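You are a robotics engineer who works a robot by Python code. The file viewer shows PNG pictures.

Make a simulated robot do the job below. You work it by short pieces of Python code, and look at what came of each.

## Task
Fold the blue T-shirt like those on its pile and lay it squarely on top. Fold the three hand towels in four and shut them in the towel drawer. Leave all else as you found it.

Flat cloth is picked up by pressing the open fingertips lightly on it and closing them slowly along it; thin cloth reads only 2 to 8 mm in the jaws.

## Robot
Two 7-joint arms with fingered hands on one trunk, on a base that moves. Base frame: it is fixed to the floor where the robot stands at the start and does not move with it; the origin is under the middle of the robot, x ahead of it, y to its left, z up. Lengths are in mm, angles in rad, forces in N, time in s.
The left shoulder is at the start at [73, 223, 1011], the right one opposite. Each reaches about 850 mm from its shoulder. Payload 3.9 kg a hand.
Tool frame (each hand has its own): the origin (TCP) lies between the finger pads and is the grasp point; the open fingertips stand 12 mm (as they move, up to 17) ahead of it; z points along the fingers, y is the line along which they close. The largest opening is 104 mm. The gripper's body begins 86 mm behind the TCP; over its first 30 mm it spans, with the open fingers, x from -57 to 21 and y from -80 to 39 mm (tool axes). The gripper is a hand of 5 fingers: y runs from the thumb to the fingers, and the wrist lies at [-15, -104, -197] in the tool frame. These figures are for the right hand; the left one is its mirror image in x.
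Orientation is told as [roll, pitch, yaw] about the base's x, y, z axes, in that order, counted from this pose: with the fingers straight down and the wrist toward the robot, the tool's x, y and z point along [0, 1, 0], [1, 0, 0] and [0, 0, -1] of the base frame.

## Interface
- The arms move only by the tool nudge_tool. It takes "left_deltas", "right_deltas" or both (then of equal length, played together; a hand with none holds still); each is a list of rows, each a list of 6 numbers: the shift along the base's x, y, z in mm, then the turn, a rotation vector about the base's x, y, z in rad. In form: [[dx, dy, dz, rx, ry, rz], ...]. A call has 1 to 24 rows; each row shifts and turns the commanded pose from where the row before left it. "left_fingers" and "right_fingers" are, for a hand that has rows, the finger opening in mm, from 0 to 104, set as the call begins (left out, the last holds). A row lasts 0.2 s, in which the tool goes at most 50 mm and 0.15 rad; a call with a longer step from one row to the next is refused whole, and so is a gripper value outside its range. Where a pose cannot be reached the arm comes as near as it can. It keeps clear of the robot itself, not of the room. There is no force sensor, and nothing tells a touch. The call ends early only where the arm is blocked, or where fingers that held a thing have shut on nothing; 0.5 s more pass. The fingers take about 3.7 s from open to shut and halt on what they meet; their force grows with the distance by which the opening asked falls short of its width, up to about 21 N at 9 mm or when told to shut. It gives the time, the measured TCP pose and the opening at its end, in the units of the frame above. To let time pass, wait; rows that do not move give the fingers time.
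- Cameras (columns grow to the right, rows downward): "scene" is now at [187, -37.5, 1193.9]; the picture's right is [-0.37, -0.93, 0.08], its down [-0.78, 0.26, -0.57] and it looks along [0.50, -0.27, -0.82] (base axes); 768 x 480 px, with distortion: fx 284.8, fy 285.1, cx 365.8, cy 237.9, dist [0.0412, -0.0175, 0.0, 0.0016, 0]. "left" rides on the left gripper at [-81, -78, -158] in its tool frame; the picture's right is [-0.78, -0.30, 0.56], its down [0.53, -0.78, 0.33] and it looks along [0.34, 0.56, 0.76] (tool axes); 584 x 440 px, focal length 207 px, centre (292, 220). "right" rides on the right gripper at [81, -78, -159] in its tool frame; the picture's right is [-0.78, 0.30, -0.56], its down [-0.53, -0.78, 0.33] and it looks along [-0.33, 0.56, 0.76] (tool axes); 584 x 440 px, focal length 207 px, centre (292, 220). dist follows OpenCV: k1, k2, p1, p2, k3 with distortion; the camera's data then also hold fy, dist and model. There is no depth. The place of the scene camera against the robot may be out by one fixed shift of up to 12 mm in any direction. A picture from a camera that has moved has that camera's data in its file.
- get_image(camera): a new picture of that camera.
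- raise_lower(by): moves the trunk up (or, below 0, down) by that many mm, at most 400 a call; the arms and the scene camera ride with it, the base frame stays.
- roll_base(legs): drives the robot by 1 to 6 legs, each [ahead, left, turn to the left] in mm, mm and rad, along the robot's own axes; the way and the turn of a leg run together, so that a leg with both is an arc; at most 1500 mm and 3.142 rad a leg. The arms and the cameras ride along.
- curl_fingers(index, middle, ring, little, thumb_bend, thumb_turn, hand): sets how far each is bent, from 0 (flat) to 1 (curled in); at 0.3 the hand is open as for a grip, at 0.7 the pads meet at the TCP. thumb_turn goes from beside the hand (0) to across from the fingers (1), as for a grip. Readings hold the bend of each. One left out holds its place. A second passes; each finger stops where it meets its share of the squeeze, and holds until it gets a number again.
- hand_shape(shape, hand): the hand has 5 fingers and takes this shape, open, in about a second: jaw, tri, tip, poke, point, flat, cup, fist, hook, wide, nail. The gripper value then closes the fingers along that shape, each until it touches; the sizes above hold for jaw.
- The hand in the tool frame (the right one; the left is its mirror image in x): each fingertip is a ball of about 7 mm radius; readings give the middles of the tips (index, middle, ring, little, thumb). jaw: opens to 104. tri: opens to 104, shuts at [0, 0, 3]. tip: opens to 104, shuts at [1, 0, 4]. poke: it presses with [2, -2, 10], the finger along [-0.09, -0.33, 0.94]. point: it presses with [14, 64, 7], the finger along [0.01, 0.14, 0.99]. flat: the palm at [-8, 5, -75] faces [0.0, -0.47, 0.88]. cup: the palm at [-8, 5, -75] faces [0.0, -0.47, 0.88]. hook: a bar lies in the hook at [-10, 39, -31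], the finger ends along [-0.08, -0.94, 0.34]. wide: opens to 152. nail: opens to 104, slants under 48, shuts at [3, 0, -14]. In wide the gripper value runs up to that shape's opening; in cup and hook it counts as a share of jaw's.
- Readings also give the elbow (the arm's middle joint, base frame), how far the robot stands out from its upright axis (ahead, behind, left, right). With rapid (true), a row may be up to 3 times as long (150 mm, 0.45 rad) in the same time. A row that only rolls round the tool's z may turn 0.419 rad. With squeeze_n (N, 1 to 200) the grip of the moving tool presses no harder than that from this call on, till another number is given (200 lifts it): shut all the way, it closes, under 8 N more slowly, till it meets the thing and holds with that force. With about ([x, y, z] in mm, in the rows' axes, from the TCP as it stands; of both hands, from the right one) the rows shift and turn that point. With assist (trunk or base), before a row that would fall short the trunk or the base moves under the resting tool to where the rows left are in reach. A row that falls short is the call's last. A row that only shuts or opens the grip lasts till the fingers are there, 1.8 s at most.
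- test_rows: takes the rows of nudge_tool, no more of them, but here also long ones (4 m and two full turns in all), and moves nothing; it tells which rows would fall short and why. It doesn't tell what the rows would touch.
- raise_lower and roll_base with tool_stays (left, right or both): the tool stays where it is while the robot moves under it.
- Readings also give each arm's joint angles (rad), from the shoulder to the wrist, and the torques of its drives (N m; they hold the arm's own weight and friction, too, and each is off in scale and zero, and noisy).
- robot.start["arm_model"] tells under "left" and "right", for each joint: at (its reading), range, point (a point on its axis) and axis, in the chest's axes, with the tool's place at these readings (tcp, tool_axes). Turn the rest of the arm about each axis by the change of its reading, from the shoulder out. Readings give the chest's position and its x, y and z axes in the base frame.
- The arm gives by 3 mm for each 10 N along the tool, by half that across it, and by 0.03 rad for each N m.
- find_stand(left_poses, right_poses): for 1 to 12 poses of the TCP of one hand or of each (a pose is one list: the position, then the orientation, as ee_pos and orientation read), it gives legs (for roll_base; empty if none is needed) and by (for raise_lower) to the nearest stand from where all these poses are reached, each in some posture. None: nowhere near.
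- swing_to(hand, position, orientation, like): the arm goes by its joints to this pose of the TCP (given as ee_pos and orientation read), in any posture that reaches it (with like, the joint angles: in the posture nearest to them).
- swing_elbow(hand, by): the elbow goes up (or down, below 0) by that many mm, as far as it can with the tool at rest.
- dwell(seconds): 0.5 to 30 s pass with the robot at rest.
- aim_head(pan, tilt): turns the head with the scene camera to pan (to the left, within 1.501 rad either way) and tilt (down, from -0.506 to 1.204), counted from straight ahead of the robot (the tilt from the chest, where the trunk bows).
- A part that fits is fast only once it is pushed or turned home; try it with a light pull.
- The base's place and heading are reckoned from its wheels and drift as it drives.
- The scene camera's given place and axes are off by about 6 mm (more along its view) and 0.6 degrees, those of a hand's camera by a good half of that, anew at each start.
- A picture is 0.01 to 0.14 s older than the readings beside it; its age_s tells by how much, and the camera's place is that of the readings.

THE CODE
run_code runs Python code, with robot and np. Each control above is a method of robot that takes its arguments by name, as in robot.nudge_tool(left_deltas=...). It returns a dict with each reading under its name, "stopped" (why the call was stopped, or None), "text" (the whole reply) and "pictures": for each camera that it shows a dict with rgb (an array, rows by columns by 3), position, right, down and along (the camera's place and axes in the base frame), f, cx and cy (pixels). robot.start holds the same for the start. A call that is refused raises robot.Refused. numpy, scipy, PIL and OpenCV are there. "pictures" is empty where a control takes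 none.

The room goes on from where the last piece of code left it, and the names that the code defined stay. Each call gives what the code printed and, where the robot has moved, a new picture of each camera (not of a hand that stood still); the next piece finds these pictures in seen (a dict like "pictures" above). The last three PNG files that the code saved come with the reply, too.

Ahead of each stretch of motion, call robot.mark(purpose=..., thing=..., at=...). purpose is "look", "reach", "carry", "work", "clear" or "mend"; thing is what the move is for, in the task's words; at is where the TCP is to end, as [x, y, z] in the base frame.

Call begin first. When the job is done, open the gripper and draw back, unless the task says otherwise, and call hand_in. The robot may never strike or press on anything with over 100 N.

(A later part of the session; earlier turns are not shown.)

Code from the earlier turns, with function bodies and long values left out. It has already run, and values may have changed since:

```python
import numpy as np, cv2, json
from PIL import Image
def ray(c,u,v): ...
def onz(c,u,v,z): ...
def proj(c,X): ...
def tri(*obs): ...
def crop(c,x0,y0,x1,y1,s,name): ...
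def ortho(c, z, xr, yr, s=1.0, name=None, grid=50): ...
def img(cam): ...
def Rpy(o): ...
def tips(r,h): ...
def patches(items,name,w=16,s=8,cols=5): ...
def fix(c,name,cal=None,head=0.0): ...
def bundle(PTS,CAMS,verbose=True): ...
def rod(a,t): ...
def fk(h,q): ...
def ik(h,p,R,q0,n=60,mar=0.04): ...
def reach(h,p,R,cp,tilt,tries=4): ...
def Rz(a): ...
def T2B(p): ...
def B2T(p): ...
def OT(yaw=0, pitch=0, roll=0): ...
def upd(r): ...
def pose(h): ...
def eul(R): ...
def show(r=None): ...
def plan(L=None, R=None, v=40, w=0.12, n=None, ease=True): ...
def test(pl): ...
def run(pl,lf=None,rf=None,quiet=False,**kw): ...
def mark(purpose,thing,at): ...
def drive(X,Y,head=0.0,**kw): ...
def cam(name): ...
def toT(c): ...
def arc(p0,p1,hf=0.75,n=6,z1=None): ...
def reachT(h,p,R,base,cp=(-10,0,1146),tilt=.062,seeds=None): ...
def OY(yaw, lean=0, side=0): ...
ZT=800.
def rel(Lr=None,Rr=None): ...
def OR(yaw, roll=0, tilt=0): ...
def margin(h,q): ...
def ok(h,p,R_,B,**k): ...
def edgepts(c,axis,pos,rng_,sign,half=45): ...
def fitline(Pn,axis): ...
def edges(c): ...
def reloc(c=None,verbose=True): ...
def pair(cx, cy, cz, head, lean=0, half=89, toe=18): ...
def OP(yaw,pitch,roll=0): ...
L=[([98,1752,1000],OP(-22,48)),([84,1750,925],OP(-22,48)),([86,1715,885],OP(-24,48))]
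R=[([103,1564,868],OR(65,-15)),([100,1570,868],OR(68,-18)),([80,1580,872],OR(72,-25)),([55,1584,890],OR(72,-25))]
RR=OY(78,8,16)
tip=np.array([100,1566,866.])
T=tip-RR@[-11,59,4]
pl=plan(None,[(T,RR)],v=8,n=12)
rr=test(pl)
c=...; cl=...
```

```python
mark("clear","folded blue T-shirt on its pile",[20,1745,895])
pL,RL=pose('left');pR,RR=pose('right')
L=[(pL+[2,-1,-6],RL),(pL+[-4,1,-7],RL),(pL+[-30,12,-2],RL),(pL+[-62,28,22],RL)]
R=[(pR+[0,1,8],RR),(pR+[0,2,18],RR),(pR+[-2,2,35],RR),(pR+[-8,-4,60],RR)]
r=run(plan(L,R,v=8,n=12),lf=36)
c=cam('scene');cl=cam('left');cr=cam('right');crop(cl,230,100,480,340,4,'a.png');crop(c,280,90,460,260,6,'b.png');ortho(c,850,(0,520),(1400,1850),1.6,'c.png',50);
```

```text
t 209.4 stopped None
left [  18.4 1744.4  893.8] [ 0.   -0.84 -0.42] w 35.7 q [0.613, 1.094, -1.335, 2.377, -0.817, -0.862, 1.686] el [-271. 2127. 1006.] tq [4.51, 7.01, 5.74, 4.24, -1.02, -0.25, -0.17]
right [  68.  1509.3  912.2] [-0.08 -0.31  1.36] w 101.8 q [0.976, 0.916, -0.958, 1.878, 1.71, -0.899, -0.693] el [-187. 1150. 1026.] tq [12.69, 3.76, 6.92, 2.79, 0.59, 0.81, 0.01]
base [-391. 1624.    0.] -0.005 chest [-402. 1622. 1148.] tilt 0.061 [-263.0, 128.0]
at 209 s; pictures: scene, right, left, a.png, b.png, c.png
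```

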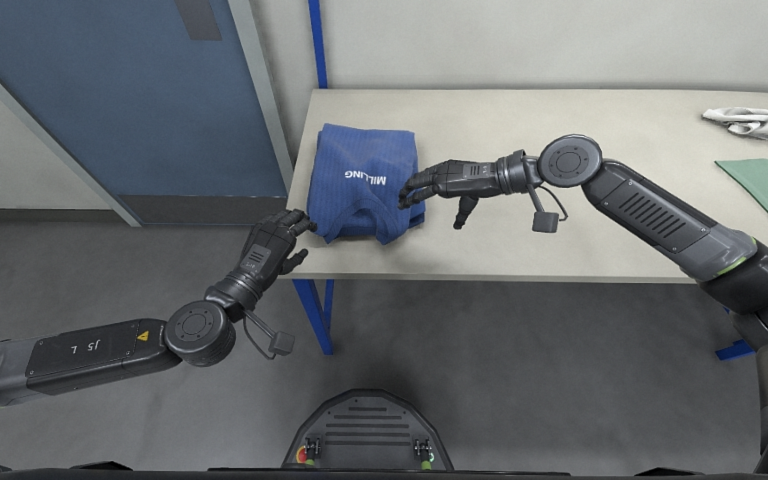

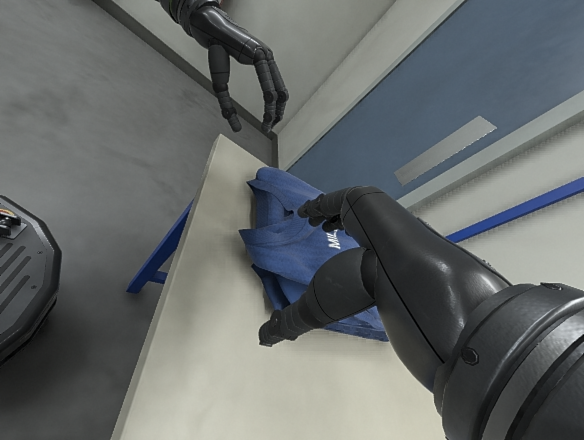

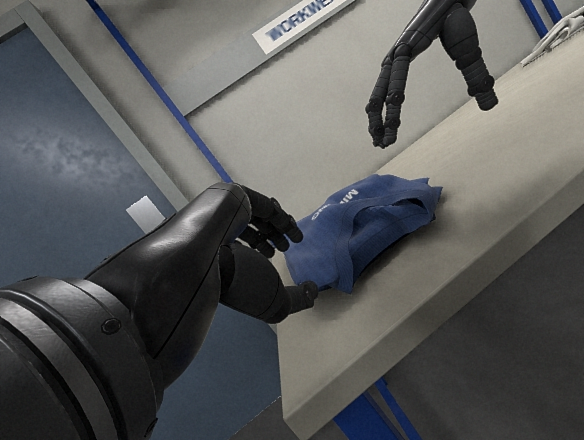

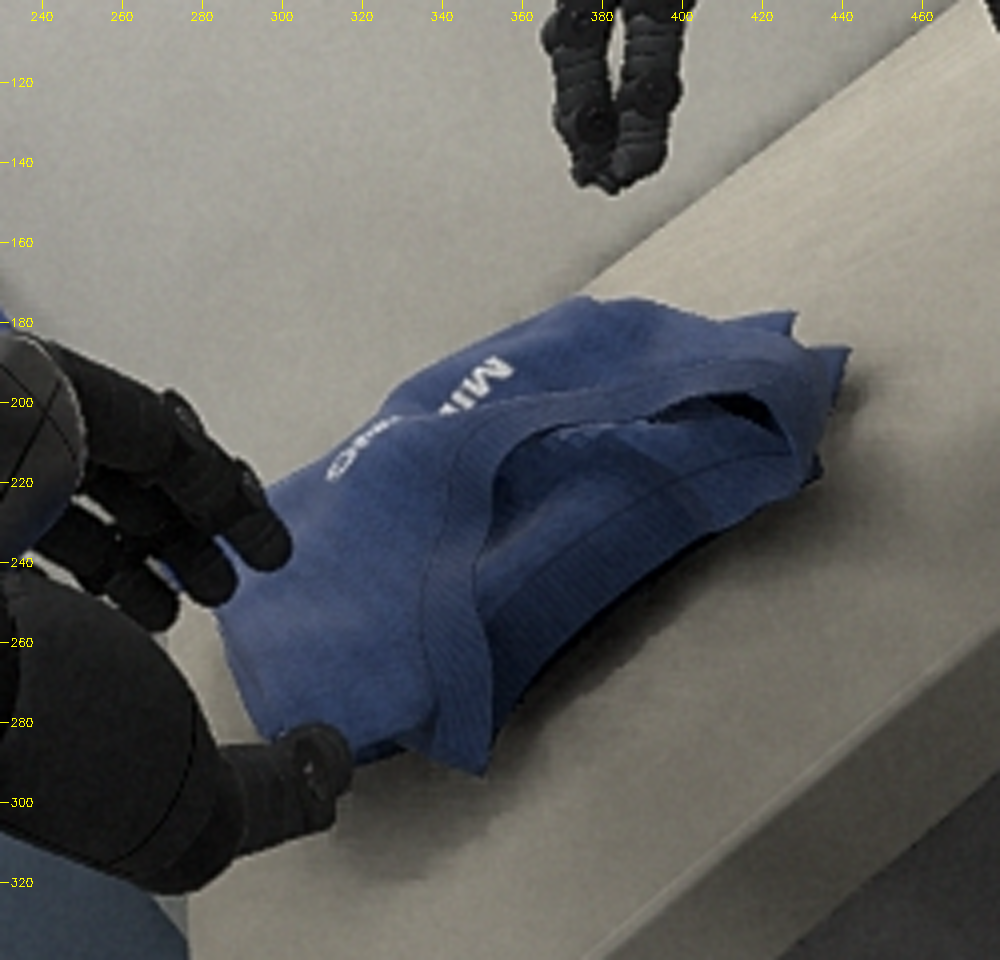

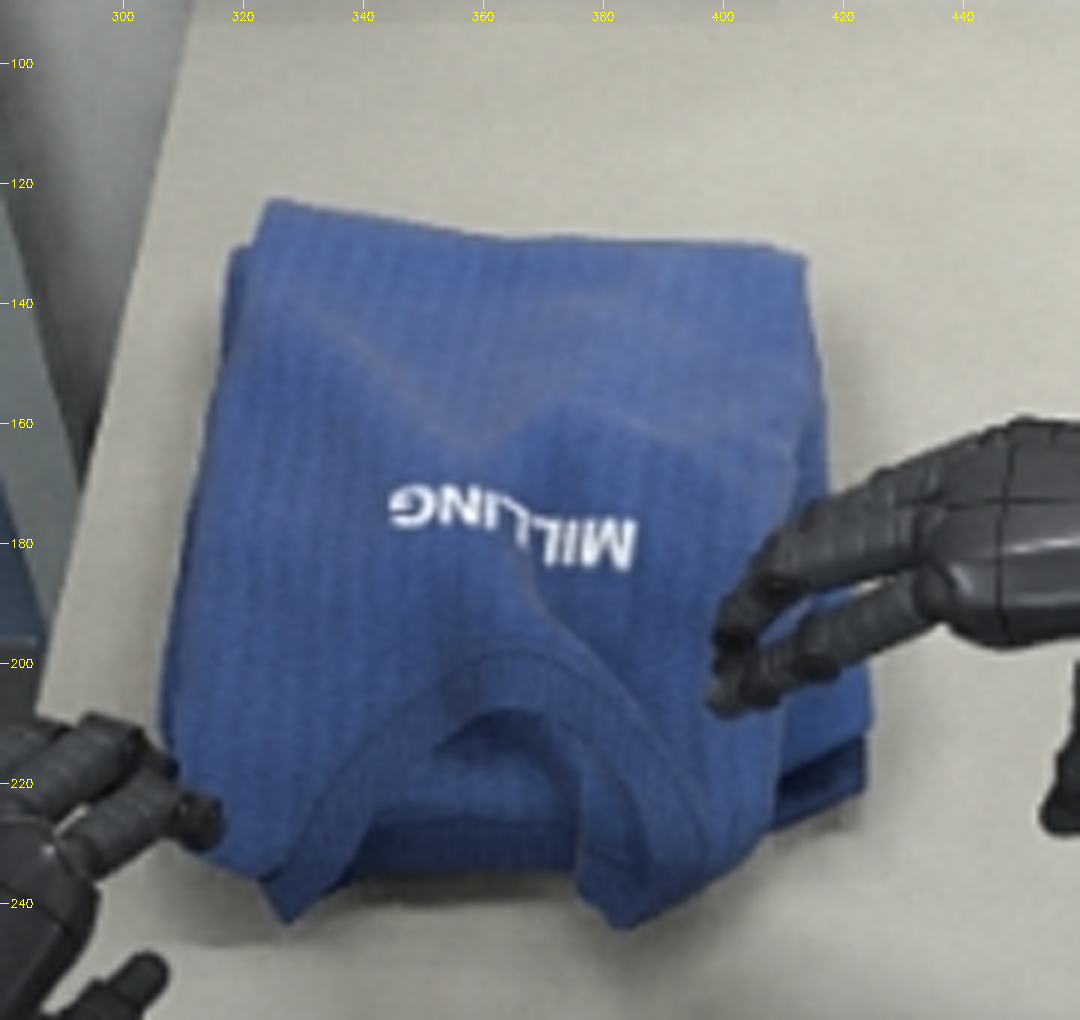

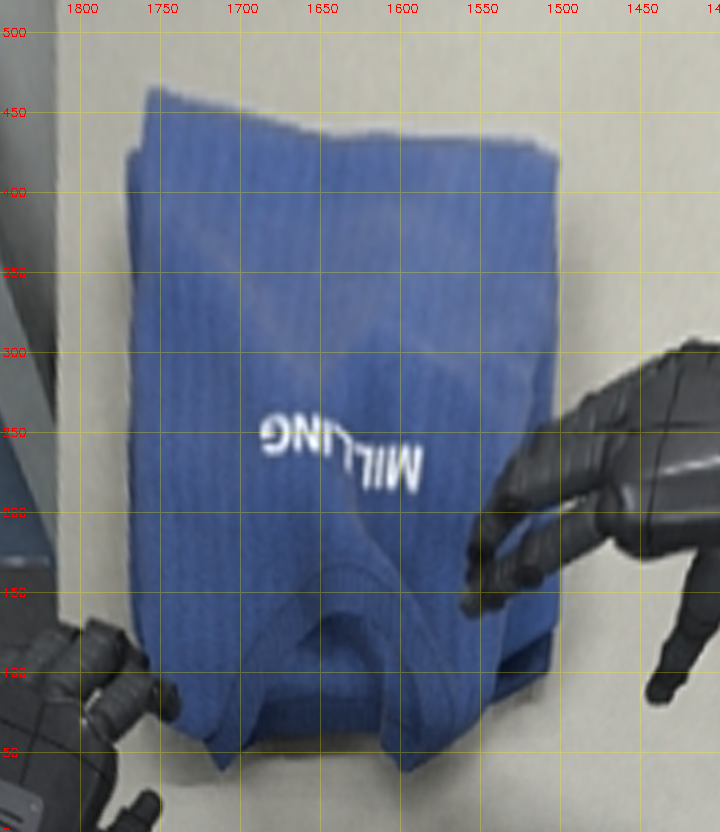

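```python
print('neck L',tri((c,327.5,243.5),(cl,351,293),(cr,247,182)))
print('neck R',tri((c,383.5,244.5),(cl,432,221),(cr,238,230)))
print('M',tri((c,385,176),(cl,352,189),(cr,336,248)))
print('front band',tri((c,364,208),(cl,356,212)))
print('far R',tri((c,413,132),(cr,388,339)))
crop(cr,220,140,420,360,5,'a.png')
```

```text
neck L (array([  66.5, 1718. ,  810.3]), [0.8, 0.7, 0.3])
neck R (array([  55.2, 1593.9,  824. ]), [0.2, 0.4, 0.4])
M (array([ 199.5, 1591. ,  885.7]), [1.9, 3.2, 4.6])
front band (array([ 119. , 1638.1,  870.4]), [1.3, 1.3])
far R (array([ 482. , 1496.8,  798.8]), [11.0, 11.0])
at 209 s; pictures: a.png
```

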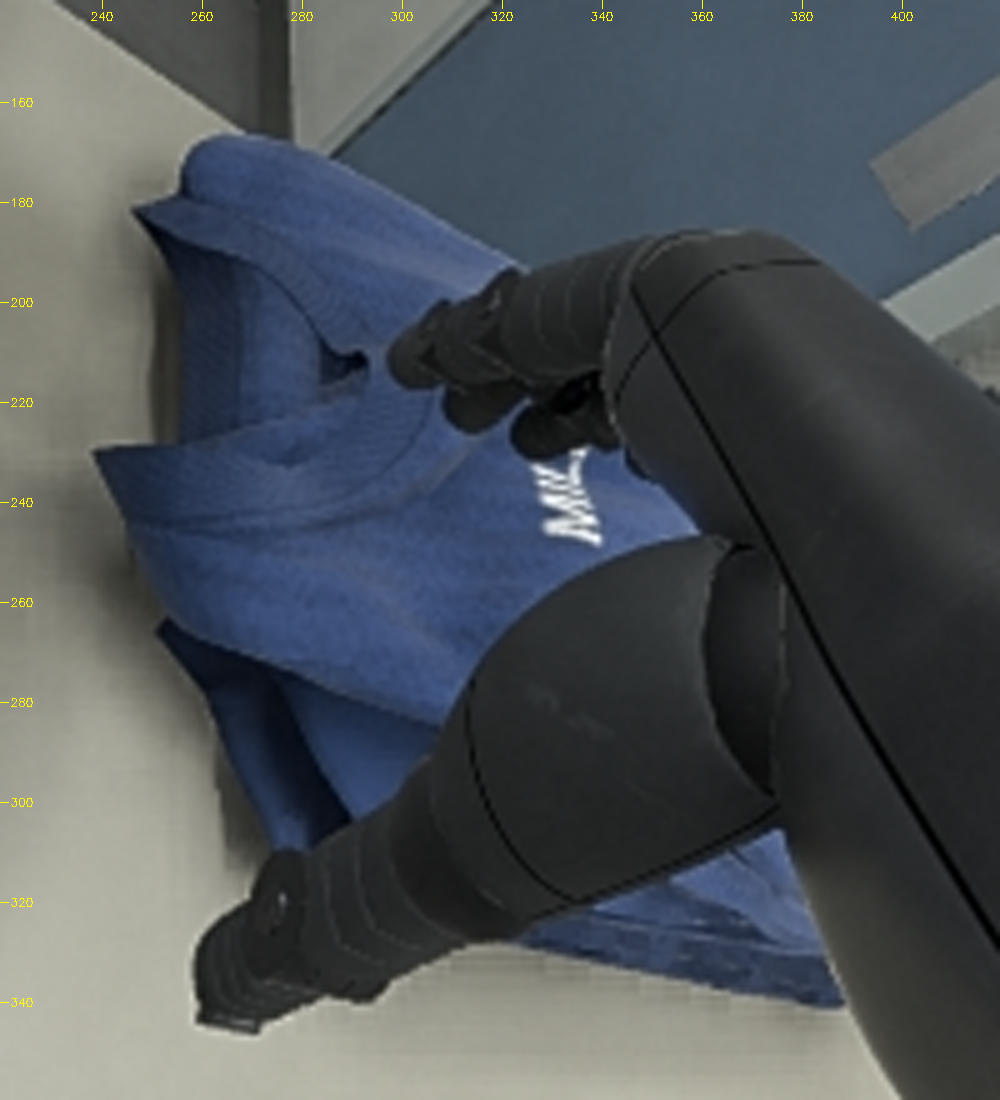

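```python
print('foot',onz(c,328,354,0).round(),onz(c,328,354,40).round())
mark("mend","blue T-shirt, square it on the pile",[405,1635,860])
W=pair(245,1635,945,0,-12)
pl=plan([([70,1740,945],OP(-22,25)),W[0]],[([110,1515,945],OY(55,0,5)),W[1]],v=35); rr=test(pl)
if 'every row' in rr['text']:
    r=run(pl,lf=52,rf=52)
    r=drive(-235,1623,0)
    c=cam('scene');cl=cam('left');cr=cam('right');print(edges(c))
    a=ortho(cl,855,(250,520),(1450,1820),2,None,50);b=ortho(cr,855,(250,520),(1450,1820),2,None,50);e=ortho(c,855,(250,520),(1450,1820),2,None,50);Image.fromarray(np.vstack([np.hstack([a,b]),np.hstack([e,e*0])])).save('a.png')
```

```text
foot [  31. 1796.    0.] [  21. 1791.   40.]
N 12 every row is in reach
left fingertips at the last pose, as now bent (base frame): [[667.0, 1212.0, 936.0], [670.0, 1228.0, 936.0], [675.0, 1245.0, 937.0], [681.0, 1260.0, 949.0], [619.0, 1227.0, 947.0]]
right fingertips at the last pose, as now bent (base frame): [[717.0, 1076.0, 930.0], [724.0, 1061.0, 928.0], [733.0, 1046.0, 930.0], [740.0, 1032.0, 949.0], [615.0, 1021.0, 954.0]]
t 212.3 stopped None
left [ 244.9 1723.5  944.3] [-0.07  0.2  -0.32] w 51.4 q [1.531, 0.379, -1.321, 1.103, 1.274, -1.278, 0.414] el [ -51. 1948. 1119.] tq [14.34, 0.22, 7.34, 1.94, -0.15, 0.39, -0.14]
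right [ 246.1 1546.   945. ] [0.07 0.2  0.32] w 51.3 q [1.477, 0.298, -1.197, 1.063, 1.161, -1.346, 0.412] el [ -46. 1321. 1104.] tq [19.6, -0.21, 5.98, 2.43, -0.15, 0.65, 0.07]
base [-391. 1624.    0.] -0.005 chest [-399. 1622. 1148.] tilt 0.064 [-263.0, 128.0]
t 214.3 stopped None
left [ 402.6 1730.4  943. ] [-0.07  0.2  -0.31] w 51.4 q [1.531, 0.375, -1.323, 1.098, 1.272, -1.276, 0.412] el [ 101. 1951. 1119.] tq [14.05, 1.36, 6.91, 2.25, -0.18, 0.36, -0.21]
right [ 405.1 1552.9  943.3] [0.07 0.21 0.34] w 51.3 q [1.475, 0.297, -1.197, 1.061, 1.161, -1.342, 0.41] el [ 115. 1324. 1103.] tq [20.47, -0.04, 6.13, 2.56, -0.11, 0.44, 0.06]
base [-234. 1622.    0.] 0.011 chest [-240. 1621. 1148.] tilt 0.065 [-263.0, 129.0]
((array([-0.003,  6.394]), 68, (np.float64(1100.0), np.float64(1770.0))), (array([   0.101, 1716.807]), 9, (np.float64(544.0), np.float64(604.0))), None)
at 214 s; pictures: scene, right, left, a.png
```

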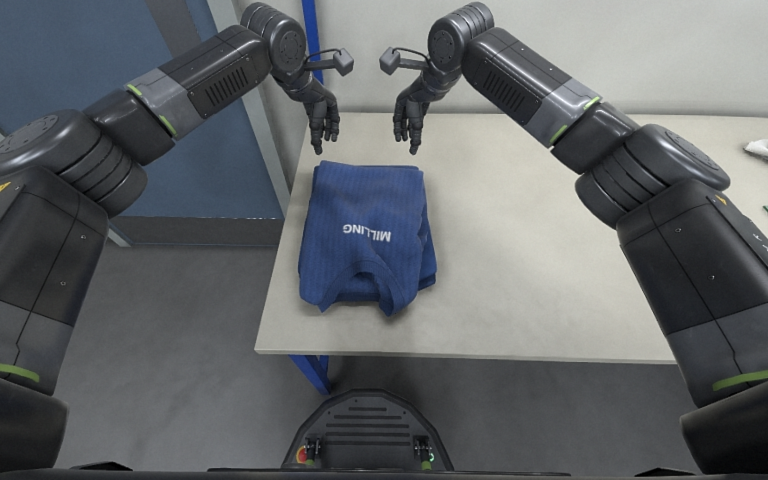

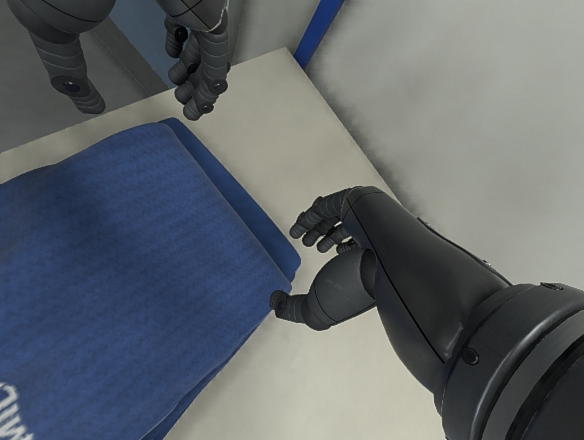

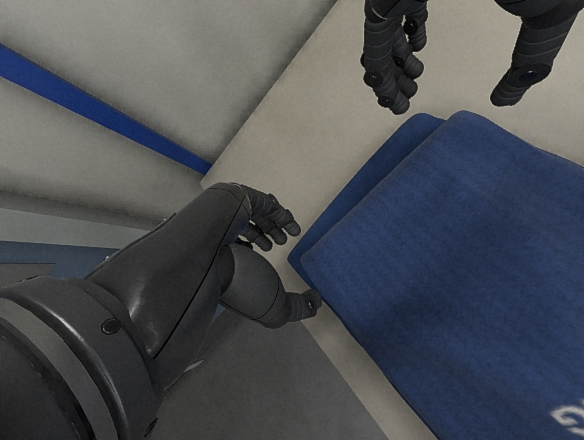

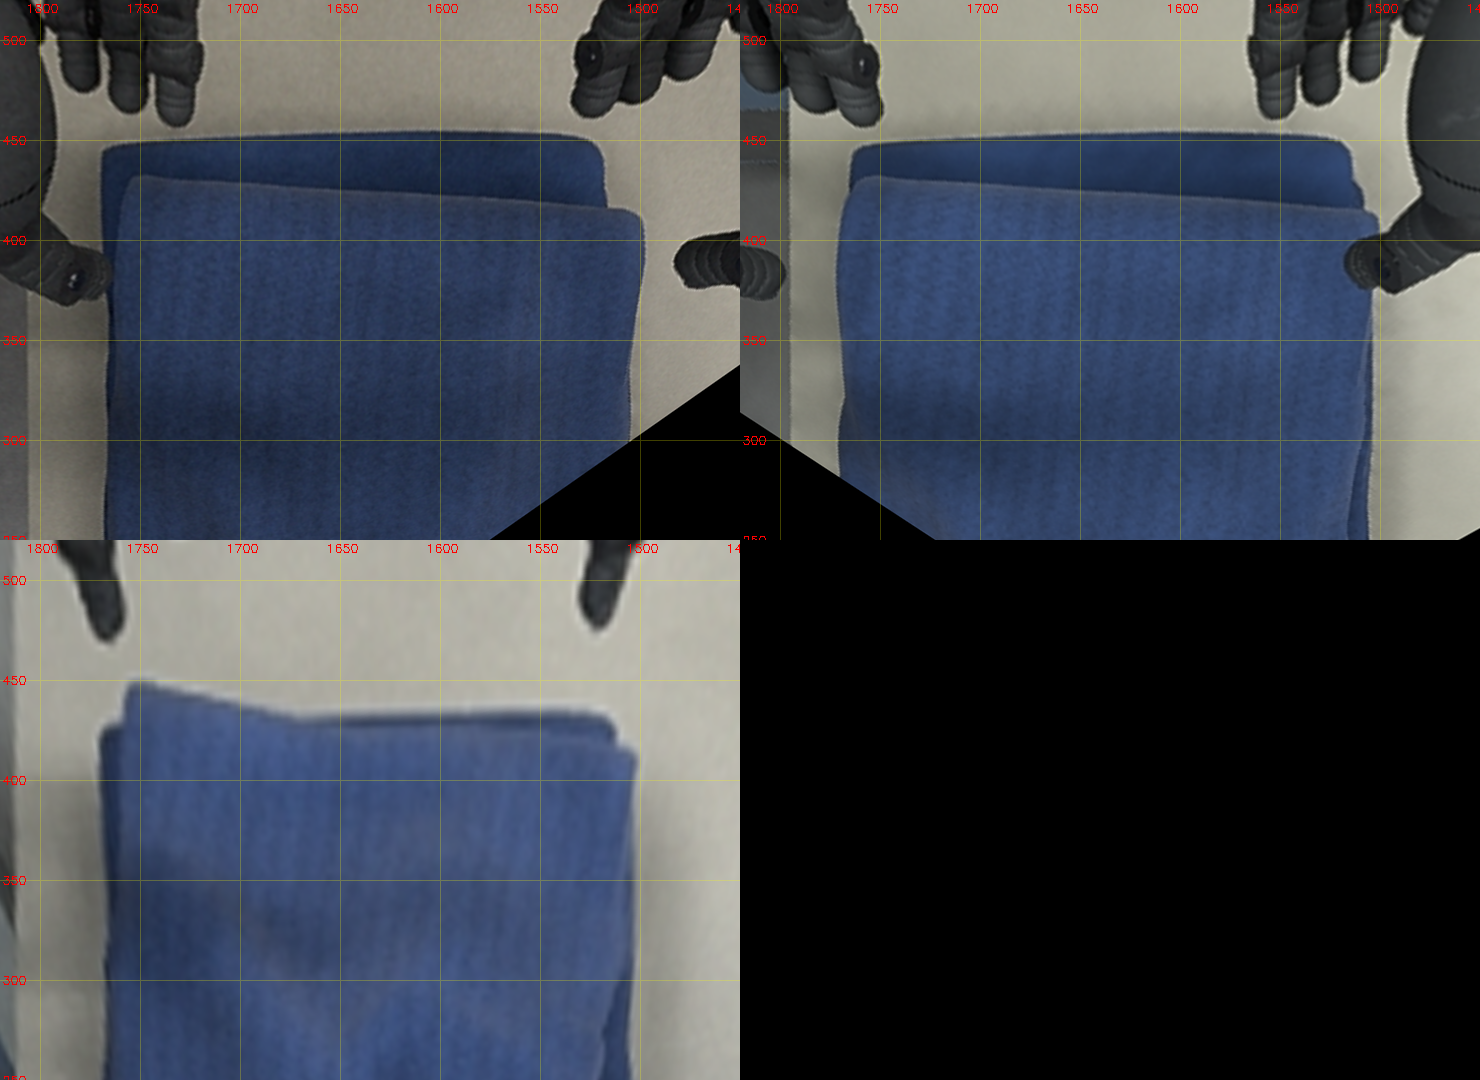

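```python
l_,r_=pair(402,1632,858,0,-14,half=88)
L=[(l_[0]+[6,0,25],l_[1]),(l_[0]+[6,0,1],l_[1])];R=[(r_[0]+[-5,0,25],r_[1]),(r_[0]+[-5,0,0],r_[1])]
r=run(plan(L,R,v=16))
for h in('left','right'): print(B2T(tips(r,h)).round())
r=run(rel([[0,0,0]]*10,[[0,0,0]]*10),lf=0,rf=0)
for h in('left','right'): print(r[h+'_fingertips'],r[h+'_width'])
c=cam('scene');cl=cam('left');cr=cam('right');crop(cl,230,20,500,340,3,'a.png');crop(cr,80,20,350,340,3,'b.png')
```

```text
t 216.8 stopped None
left [ 406.1 1719.4  860.3] [-0.08  0.23 -0.32] w 51.4 q [1.405, 0.302, -1.333, 0.967, 1.229, -1.168, 0.351] el [ 102. 1928. 1079.] tq [14.15, 0.97, 6.03, 2.01, -0.12, 0.29, -0.09]
right [ 396.2 1543.3  858.5] [0.07 0.23 0.32] w 51.3 q [1.332, 0.318, -1.216, 1.066, 1.094, -1.234, 0.419] el [ 104. 1318. 1059.] tq [19.83, -0.22, 5.68, 2.69, -0.07, 0.44, 0.03]
base [-234. 1622.    0.] 0.011 chest [-242. 1621. 1148.] tilt 0.064 [-263.0, 129.0]
[[ 434. 1703.  850.]
 [ 439. 1719.  849.]
 [ 445. 1735.  851.]
 [ 454. 1749.  861.]
 [ 375. 1730.  865.]]
[[ 424. 1559.  847.]
 [ 428. 1543.  846.]
 [ 436. 1527.  849.]
 [ 444. 1514.  860.]
 [ 364. 1533.  864.]]
t 221.2 stopped None
left [ 406.  1719.3  861.2] [-0.08  0.23 -0.32] w 0.0 q [1.405, 0.3, -1.333, 0.963, 1.23, -1.169, 0.347] el [ 103. 1927. 1079.] tq [13.44, 1.52, 5.52, 1.71, -0.33, 0.17, -0.22]
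right [ 396.1 1543.1  859.7] [0.07 0.23 0.32] w 0.0 q [1.333, 0.316, -1.216, 1.063, 1.096, -1.236, 0.417] el [ 104. 1319. 1059.] tq [17.72, -0.39, 4.78, 2.25, -0.05, 0.21, -0.01]
base [-234. 1622.    0.] 0.011 chest [-243. 1621. 1148.] tilt 0.063 [-263.0, 129.0]
[[-4.4, 5.3, 5.0], [11.8, 3.9, 3.8], [27.9, 0.1, 1.4], [43.2, 2.3, -12.1], [0.0, -14.4, 4.3]] 0.0
[[7.2, 5.9, 4.8], [-9.2, 5.2, 4.9], [-28.3, 0.2, 0.1], [-42.9, 0.8, -12.7], [1.3, -13.6, 4.4]] 0.0
at 221 s; pictures: scene, right, left, a.png, b.png
```

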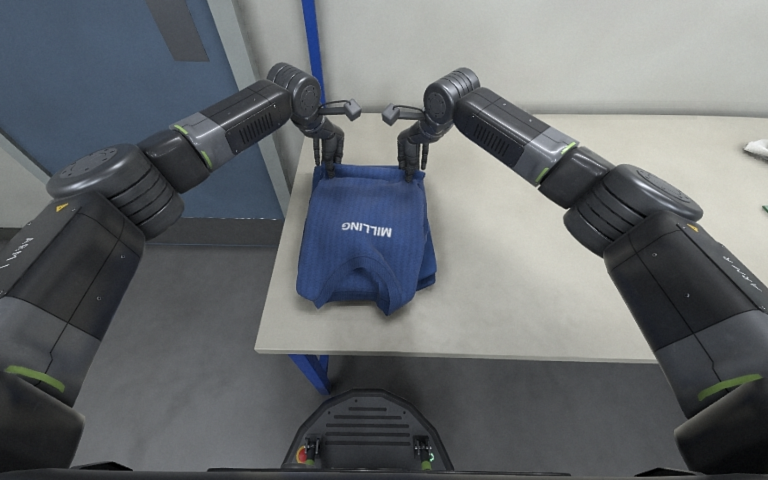

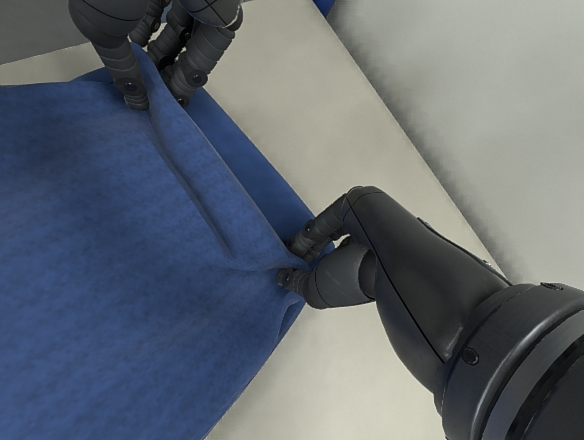

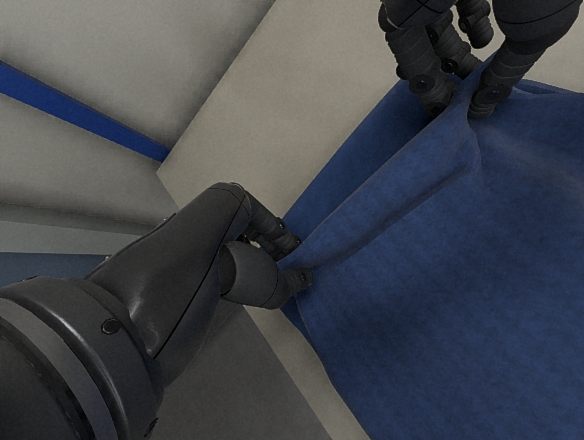

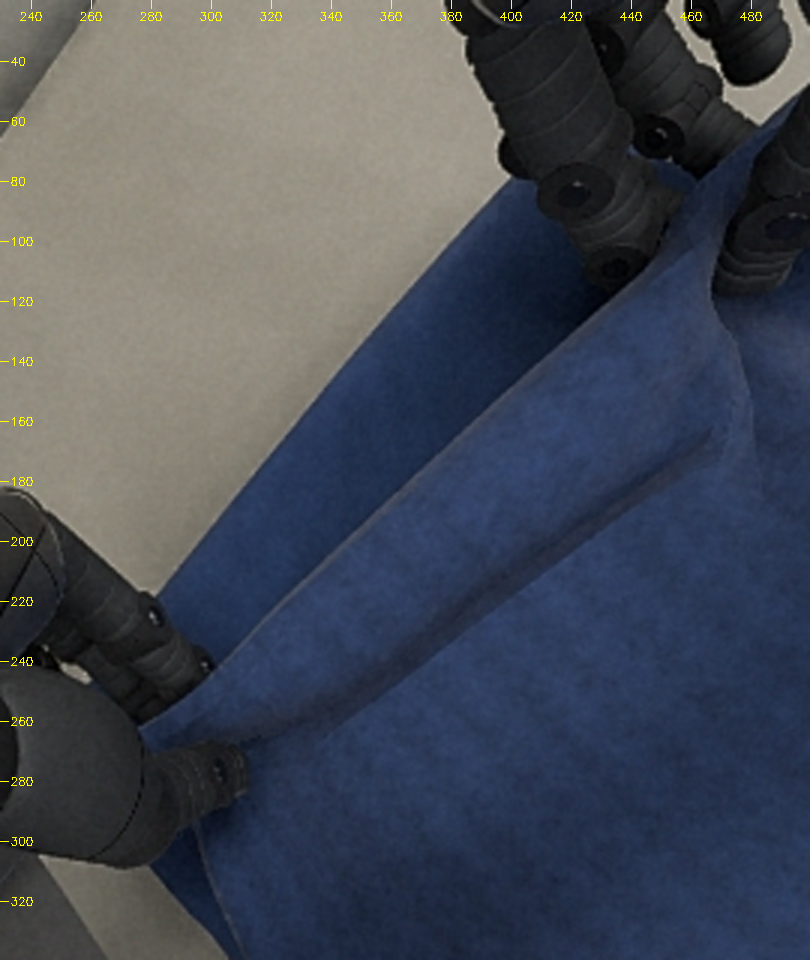

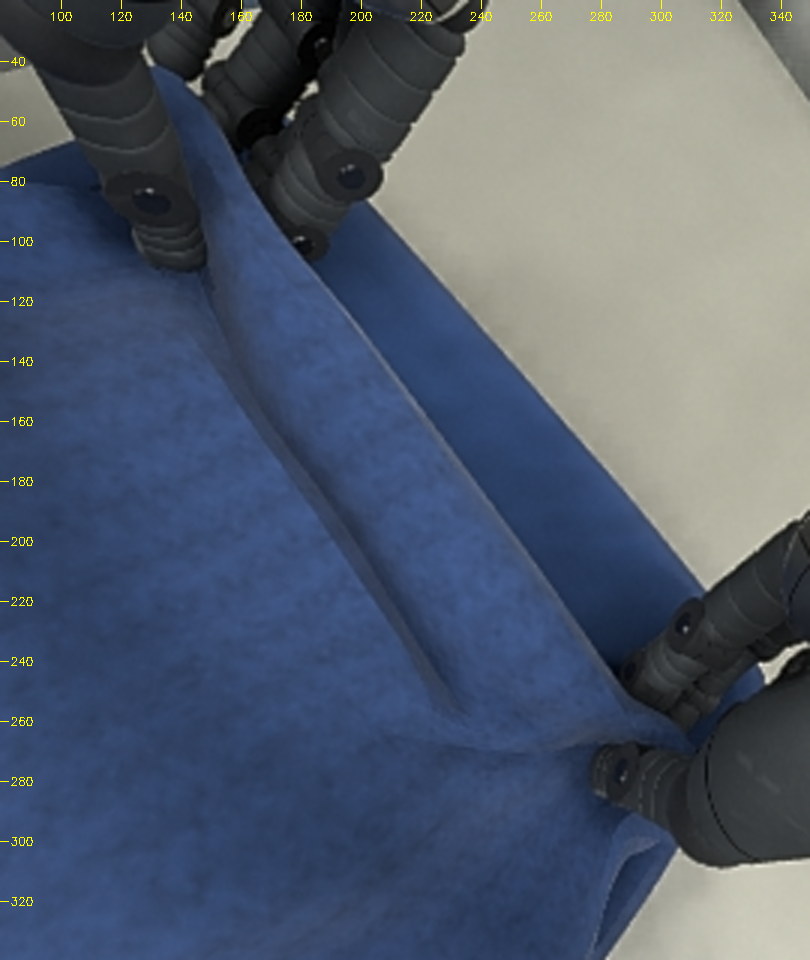

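```python
pL,RL=pose('left');pR,RR=pose('right')
r=run(plan([pL+[3,0,10],pL+[32,1,10]],[pR+[3,0,10],pR+[42,0,10]],v=9))
c=cam('scene');ortho(c,850,(0,520),(1400,1850),1.6,'c.png',50);
```

```text
t 223.0 stopped None
left [ 438.1 1719.9  871. ] [-0.08  0.23 -0.32] w 0.0 q [1.445, 0.176, -1.295, 0.689, 1.269, -1.159, 0.183] el [ 113. 1887. 1091.] tq [14.53, 1.18, 3.8, 1.6, -0.27, 0.51, -0.22]
right [ 437.6 1544.2  868.3] [0.08 0.23 0.32] w 0.0 q [1.398, 0.169, -1.18, 0.724, 1.14, -1.199, 0.227] el [ 117. 1365. 1078.] tq [21.0, 0.43, 4.53, 2.91, -0.32, 0.62, 0.01]
base [-234. 1622.    0.] 0.011 chest [-242. 1621. 1148.] tilt 0.064 [-263.0, 129.0]
at 223 s; pictures: scene, right, left, c.png
```

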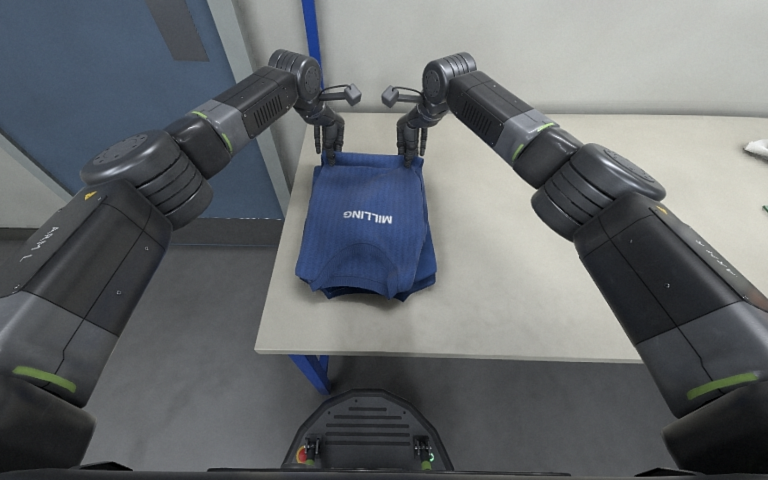

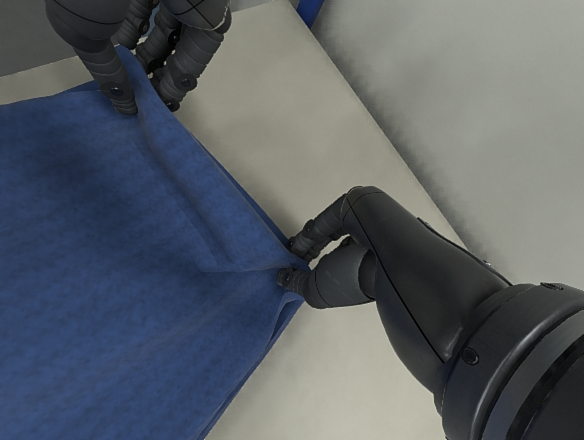

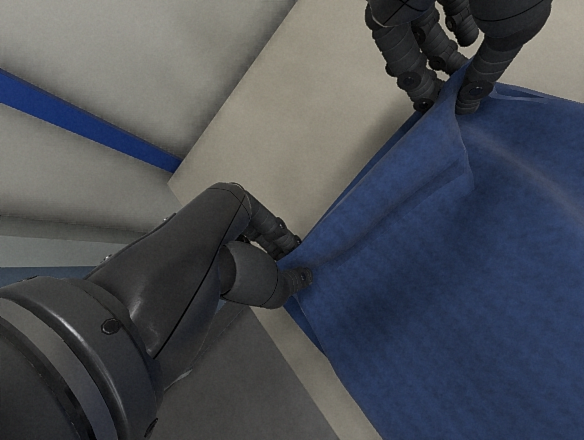

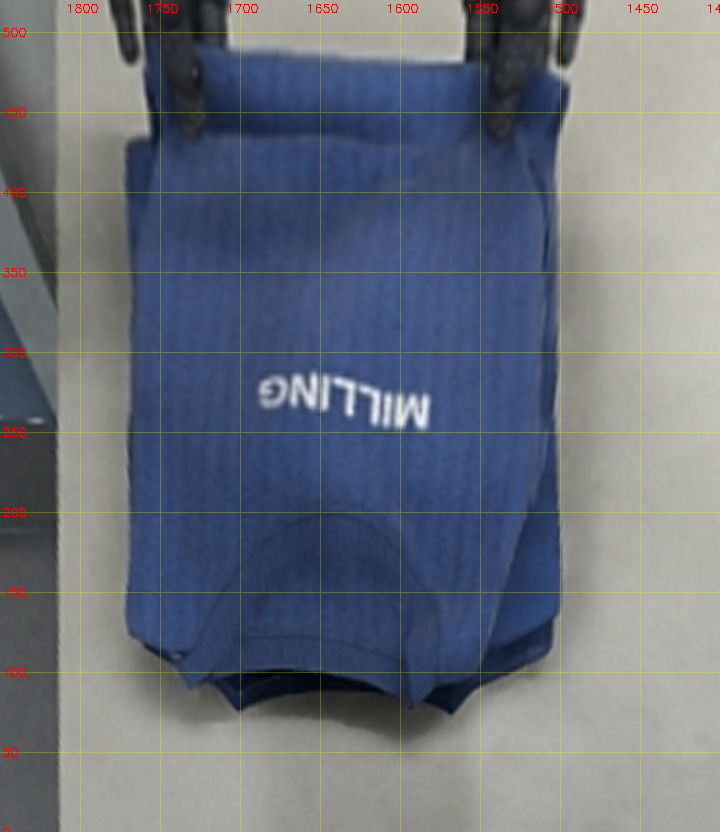

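```python
mark("clear","folded blue T-shirt on its pile",[430,1632,950])
pL,RL=pose('left');pR,RR=pose('right')
L=[pL+[6,-2,-4],pL+[26,-7,-3],pL+[34,-9,10],pL+[26,-5,40],(pL+[-15,5,80],OR(-20,0,0))];R=[pR+[6,2,-2],pR+[26,7,-1],pR+[34,9,12],pR+[26,5,42],(pR+[-15,-5,82],OR(20,0,0))]
pl=plan(L,R,v=8,n=15); rr=test(pl)
if 'every row' in rr['text']:
    r=run(pl,lf=44,rf=44)
    c=cam('scene');cl=cam('left');cr=cam('right')
    a=ortho(cl,855,(250,520),(1450,1820),1.6,None,50);b=ortho(cr,855,(250,520),(1450,1820),1.6,None,50);Image.fromarray(np.hstack([a,b])).save('a.png');ortho(c,850,(0,520),(1400,1850),1.6,'c.png',50);
```

```text
N 15 left hand would fall short: row 4, 5 (row 4: the arm is stretched; short by 7.0 mm and 0.0 rad; another posture of the arm reaches the last pose; with assist the robot looks for a place from which the rows are in reach)
right hand would fall short: row 4, 5 (row 4: the arm is stretched; short by 4.0 mm and 0.0 rad; another posture of the arm reaches the last pose; with assist the robot looks for a place from which the rows are in reach)
left fingertips at the last pose, as now bent (base frame): [[825.0, 1241.0, 945.0], [828.0, 1258.0, 947.0], [828.0, 1274.0, 950.0], [833.0, 1288.0, 963.0], [808.0, 1250.0, 946.0]]
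right fingertips at the last pose, as now bent (base frame): [[846.0, 1070.0, 946.0], [853.0, 1055.0, 946.0], [857.0, 1037.0, 951.0], [865.0, 1024.0, 963.0], [832.0, 1056.0, 947.0]]
at 223 s; pictures: scene
```

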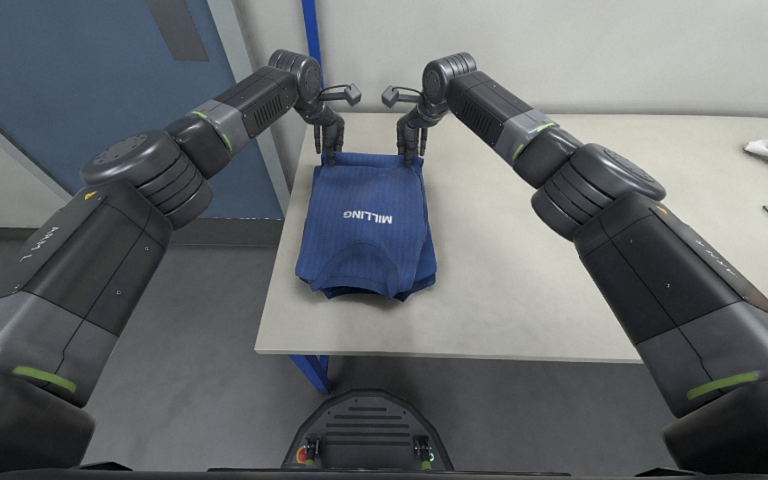

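```python
L=[(pL+[6,-2,-4],pair(0,0,0,0,-10)[0][1]),(pL+[26,-7,-3],pair(0,0,0,0,0)[0][1]),pL+[34,-9,10],pL+[28,-5,40],pL+[-15,5,80]]
R=[(pR+[6,2,-2],pair(0,0,0,0,-10)[1][1]),(pR+[26,7,-1],pair(0,0,0,0,0)[1][1]),pR+[34,9,12],pR+[28,5,42],pR+[-15,-5,82]]
pl=plan(L,R,v=8,w=.06,n=15); rr=test(pl)
if 'every row' in rr['text']:
    r=run(pl,lf=44,rf=44)
    c=cam('scene');cl=cam('left');cr=cam('right')
    a=ortho(cl,855,(250,520),(1450,1820),1.6,None,50);b=ortho(cr,855,(250,520),(1450,1820),1.6,None,50);Image.fromarray(np.hstack([a,b])).save('a.png');ortho(c,850,(0,520),(1400,1850),1.6,'c.png',50);
```

```text
N 15 every row is in reach
left fingertips at the last pose, as now bent (base frame): [[825.0, 1241.0, 945.0], [828.0, 1258.0, 946.0], [827.0, 1274.0, 949.0], [831.0, 1289.0, 962.0], [808.0, 1250.0, 946.0]]
right fingertips at the last pose, as now bent (base frame): [[846.0, 1070.0, 946.0], [853.0, 1055.0, 946.0], [856.0, 1036.0, 951.0], [864.0, 1023.0, 963.0], [832.0, 1057.0, 947.0]]
t 226.9 stopped None
left [ 422.9 1725.9  950.5] [ 0.01 -0.   -0.31] w 43.6 q [1.522, 0.428, -1.361, 1.234, 1.112, -1.115, 0.515] el [  95. 1967. 1117.] tq [13.65, 0.16, 7.53, 0.34, -0.23, 0.43, -0.21]
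right [ 422.6 1538.5  950.6] [0.   0.   0.31] w 44.1 q [1.447, 0.4, -1.227, 1.243, 1.011, -1.197, 0.517] el [ 104. 1293. 1096.] tq [19.38, -0.19, 6.92, 1.93, -0.23, 0.62, -0.04]
base [-234. 1622.    0.] 0.011 chest [-242. 1621. 1148.] tilt 0.064 [-263.0, 129.0]
at 227 s; pictures: scene, right, left, a.png, c.png
```

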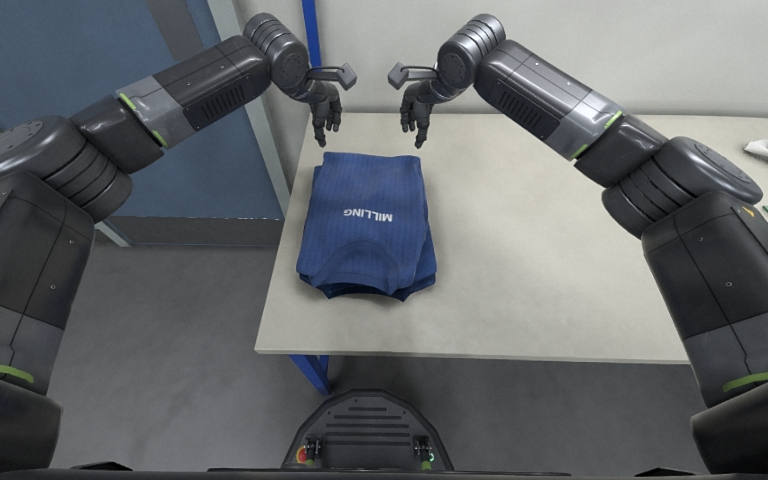

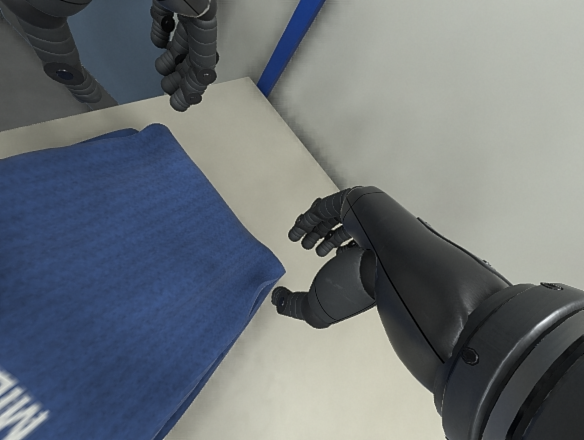

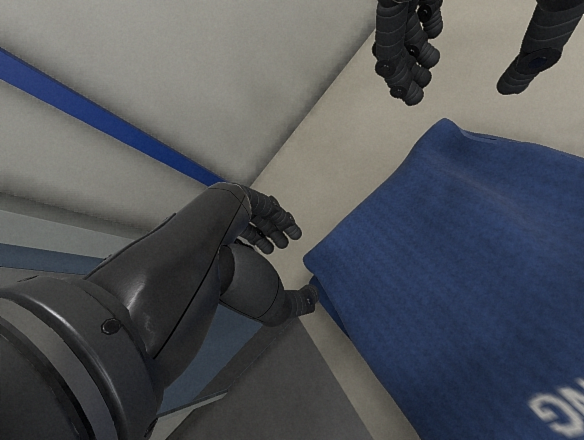

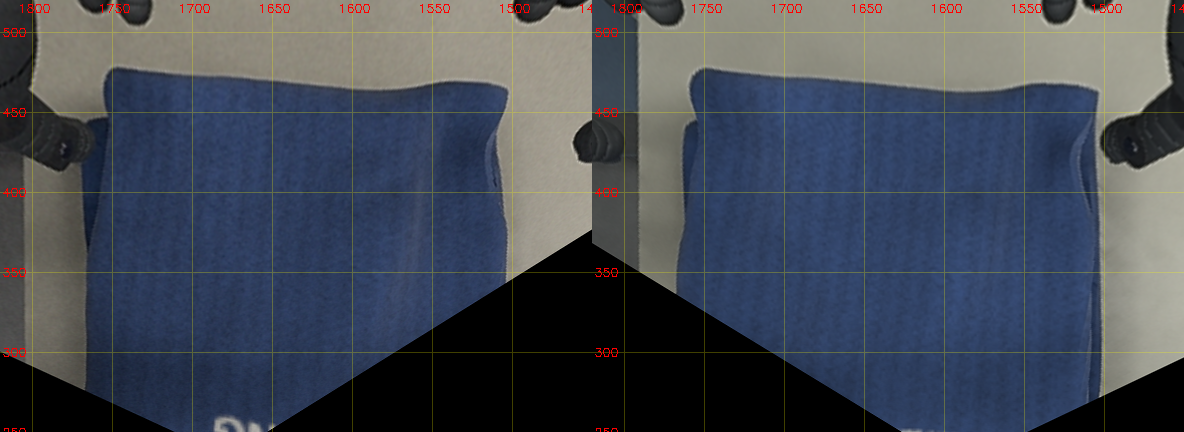

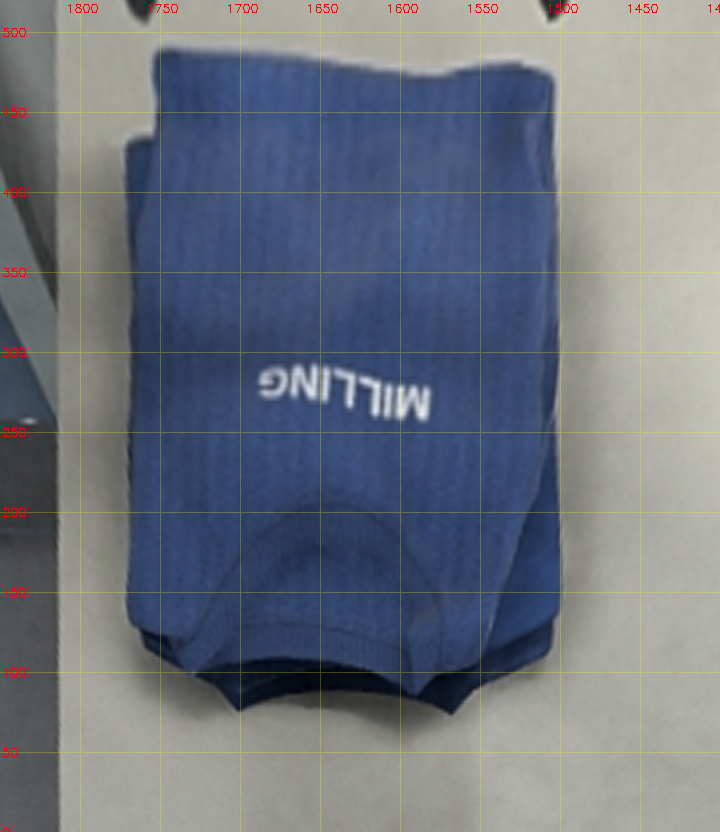

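```python
mark("reach","green hand towel",[345,480,815])
r=drive(-275,495,0)
c=reloc(); show()
ortho(c,ZT+4,(-100,760),(-100,1000),1.2,'a.png',50);
```

```text
t 232.9 stopped None
left [385.8 601.7 950. ] [ 0.01  0.   -0.31] w 43.6 q [1.522, 0.428, -1.361, 1.232, 1.112, -1.115, 0.513] el [  58.  841. 1116.] tq [13.58, 1.27, 7.28, 1.28, -0.33, 0.54, -0.12]
right [385.9 414.5 950.5] [0.   0.   0.32] w 44.1 q [1.447, 0.4, -1.227, 1.243, 1.011, -1.197, 0.515] el [  68.  166. 1096.] tq [19.74, 0.47, 6.61, 2.33, -0.36, 0.57, 0.06]
base [-271.  496.    0.] 0.014 chest [-279.  495. 1148.] tilt 0.064 [-263.0, 129.0]
edges (array([-0.01 ,  6.481]), 103, (np.float64(30.0), np.float64(1050.0))) None (array([ 0.014, 21.974]), 106, (np.float64(10.0), np.float64(640.0)))
shift [ 6.3 21.3  0. ] 0.0103
t 232.9 stopped None
left [385.5 576.5 950. ] [ 0.01  0.   -0.32] w 43.6 q [1.522, 0.428, -1.361, 1.232, 1.112, -1.115, 0.513] el [  60.  819. 1116.] tq [13.58, 1.27, 7.28, 1.28, -0.33, 0.54, -0.12]
right [383.7 389.3 950.5] [-0.    0.    0.31] w 44.1 q [1.447, 0.4, -1.227, 1.243, 1.011, -1.197, 0.515] el [  63.  144. 1096.] tq [19.74, 0.47, 6.61, 2.33, -0.36, 0.57, 0.06]
base [-272.  478.    0.] 0.004 chest [-280.  477. 1148.] tilt 0.064 [-263.0, 129.0]
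at 233 s; pictures: scene, right, left, a.png
```

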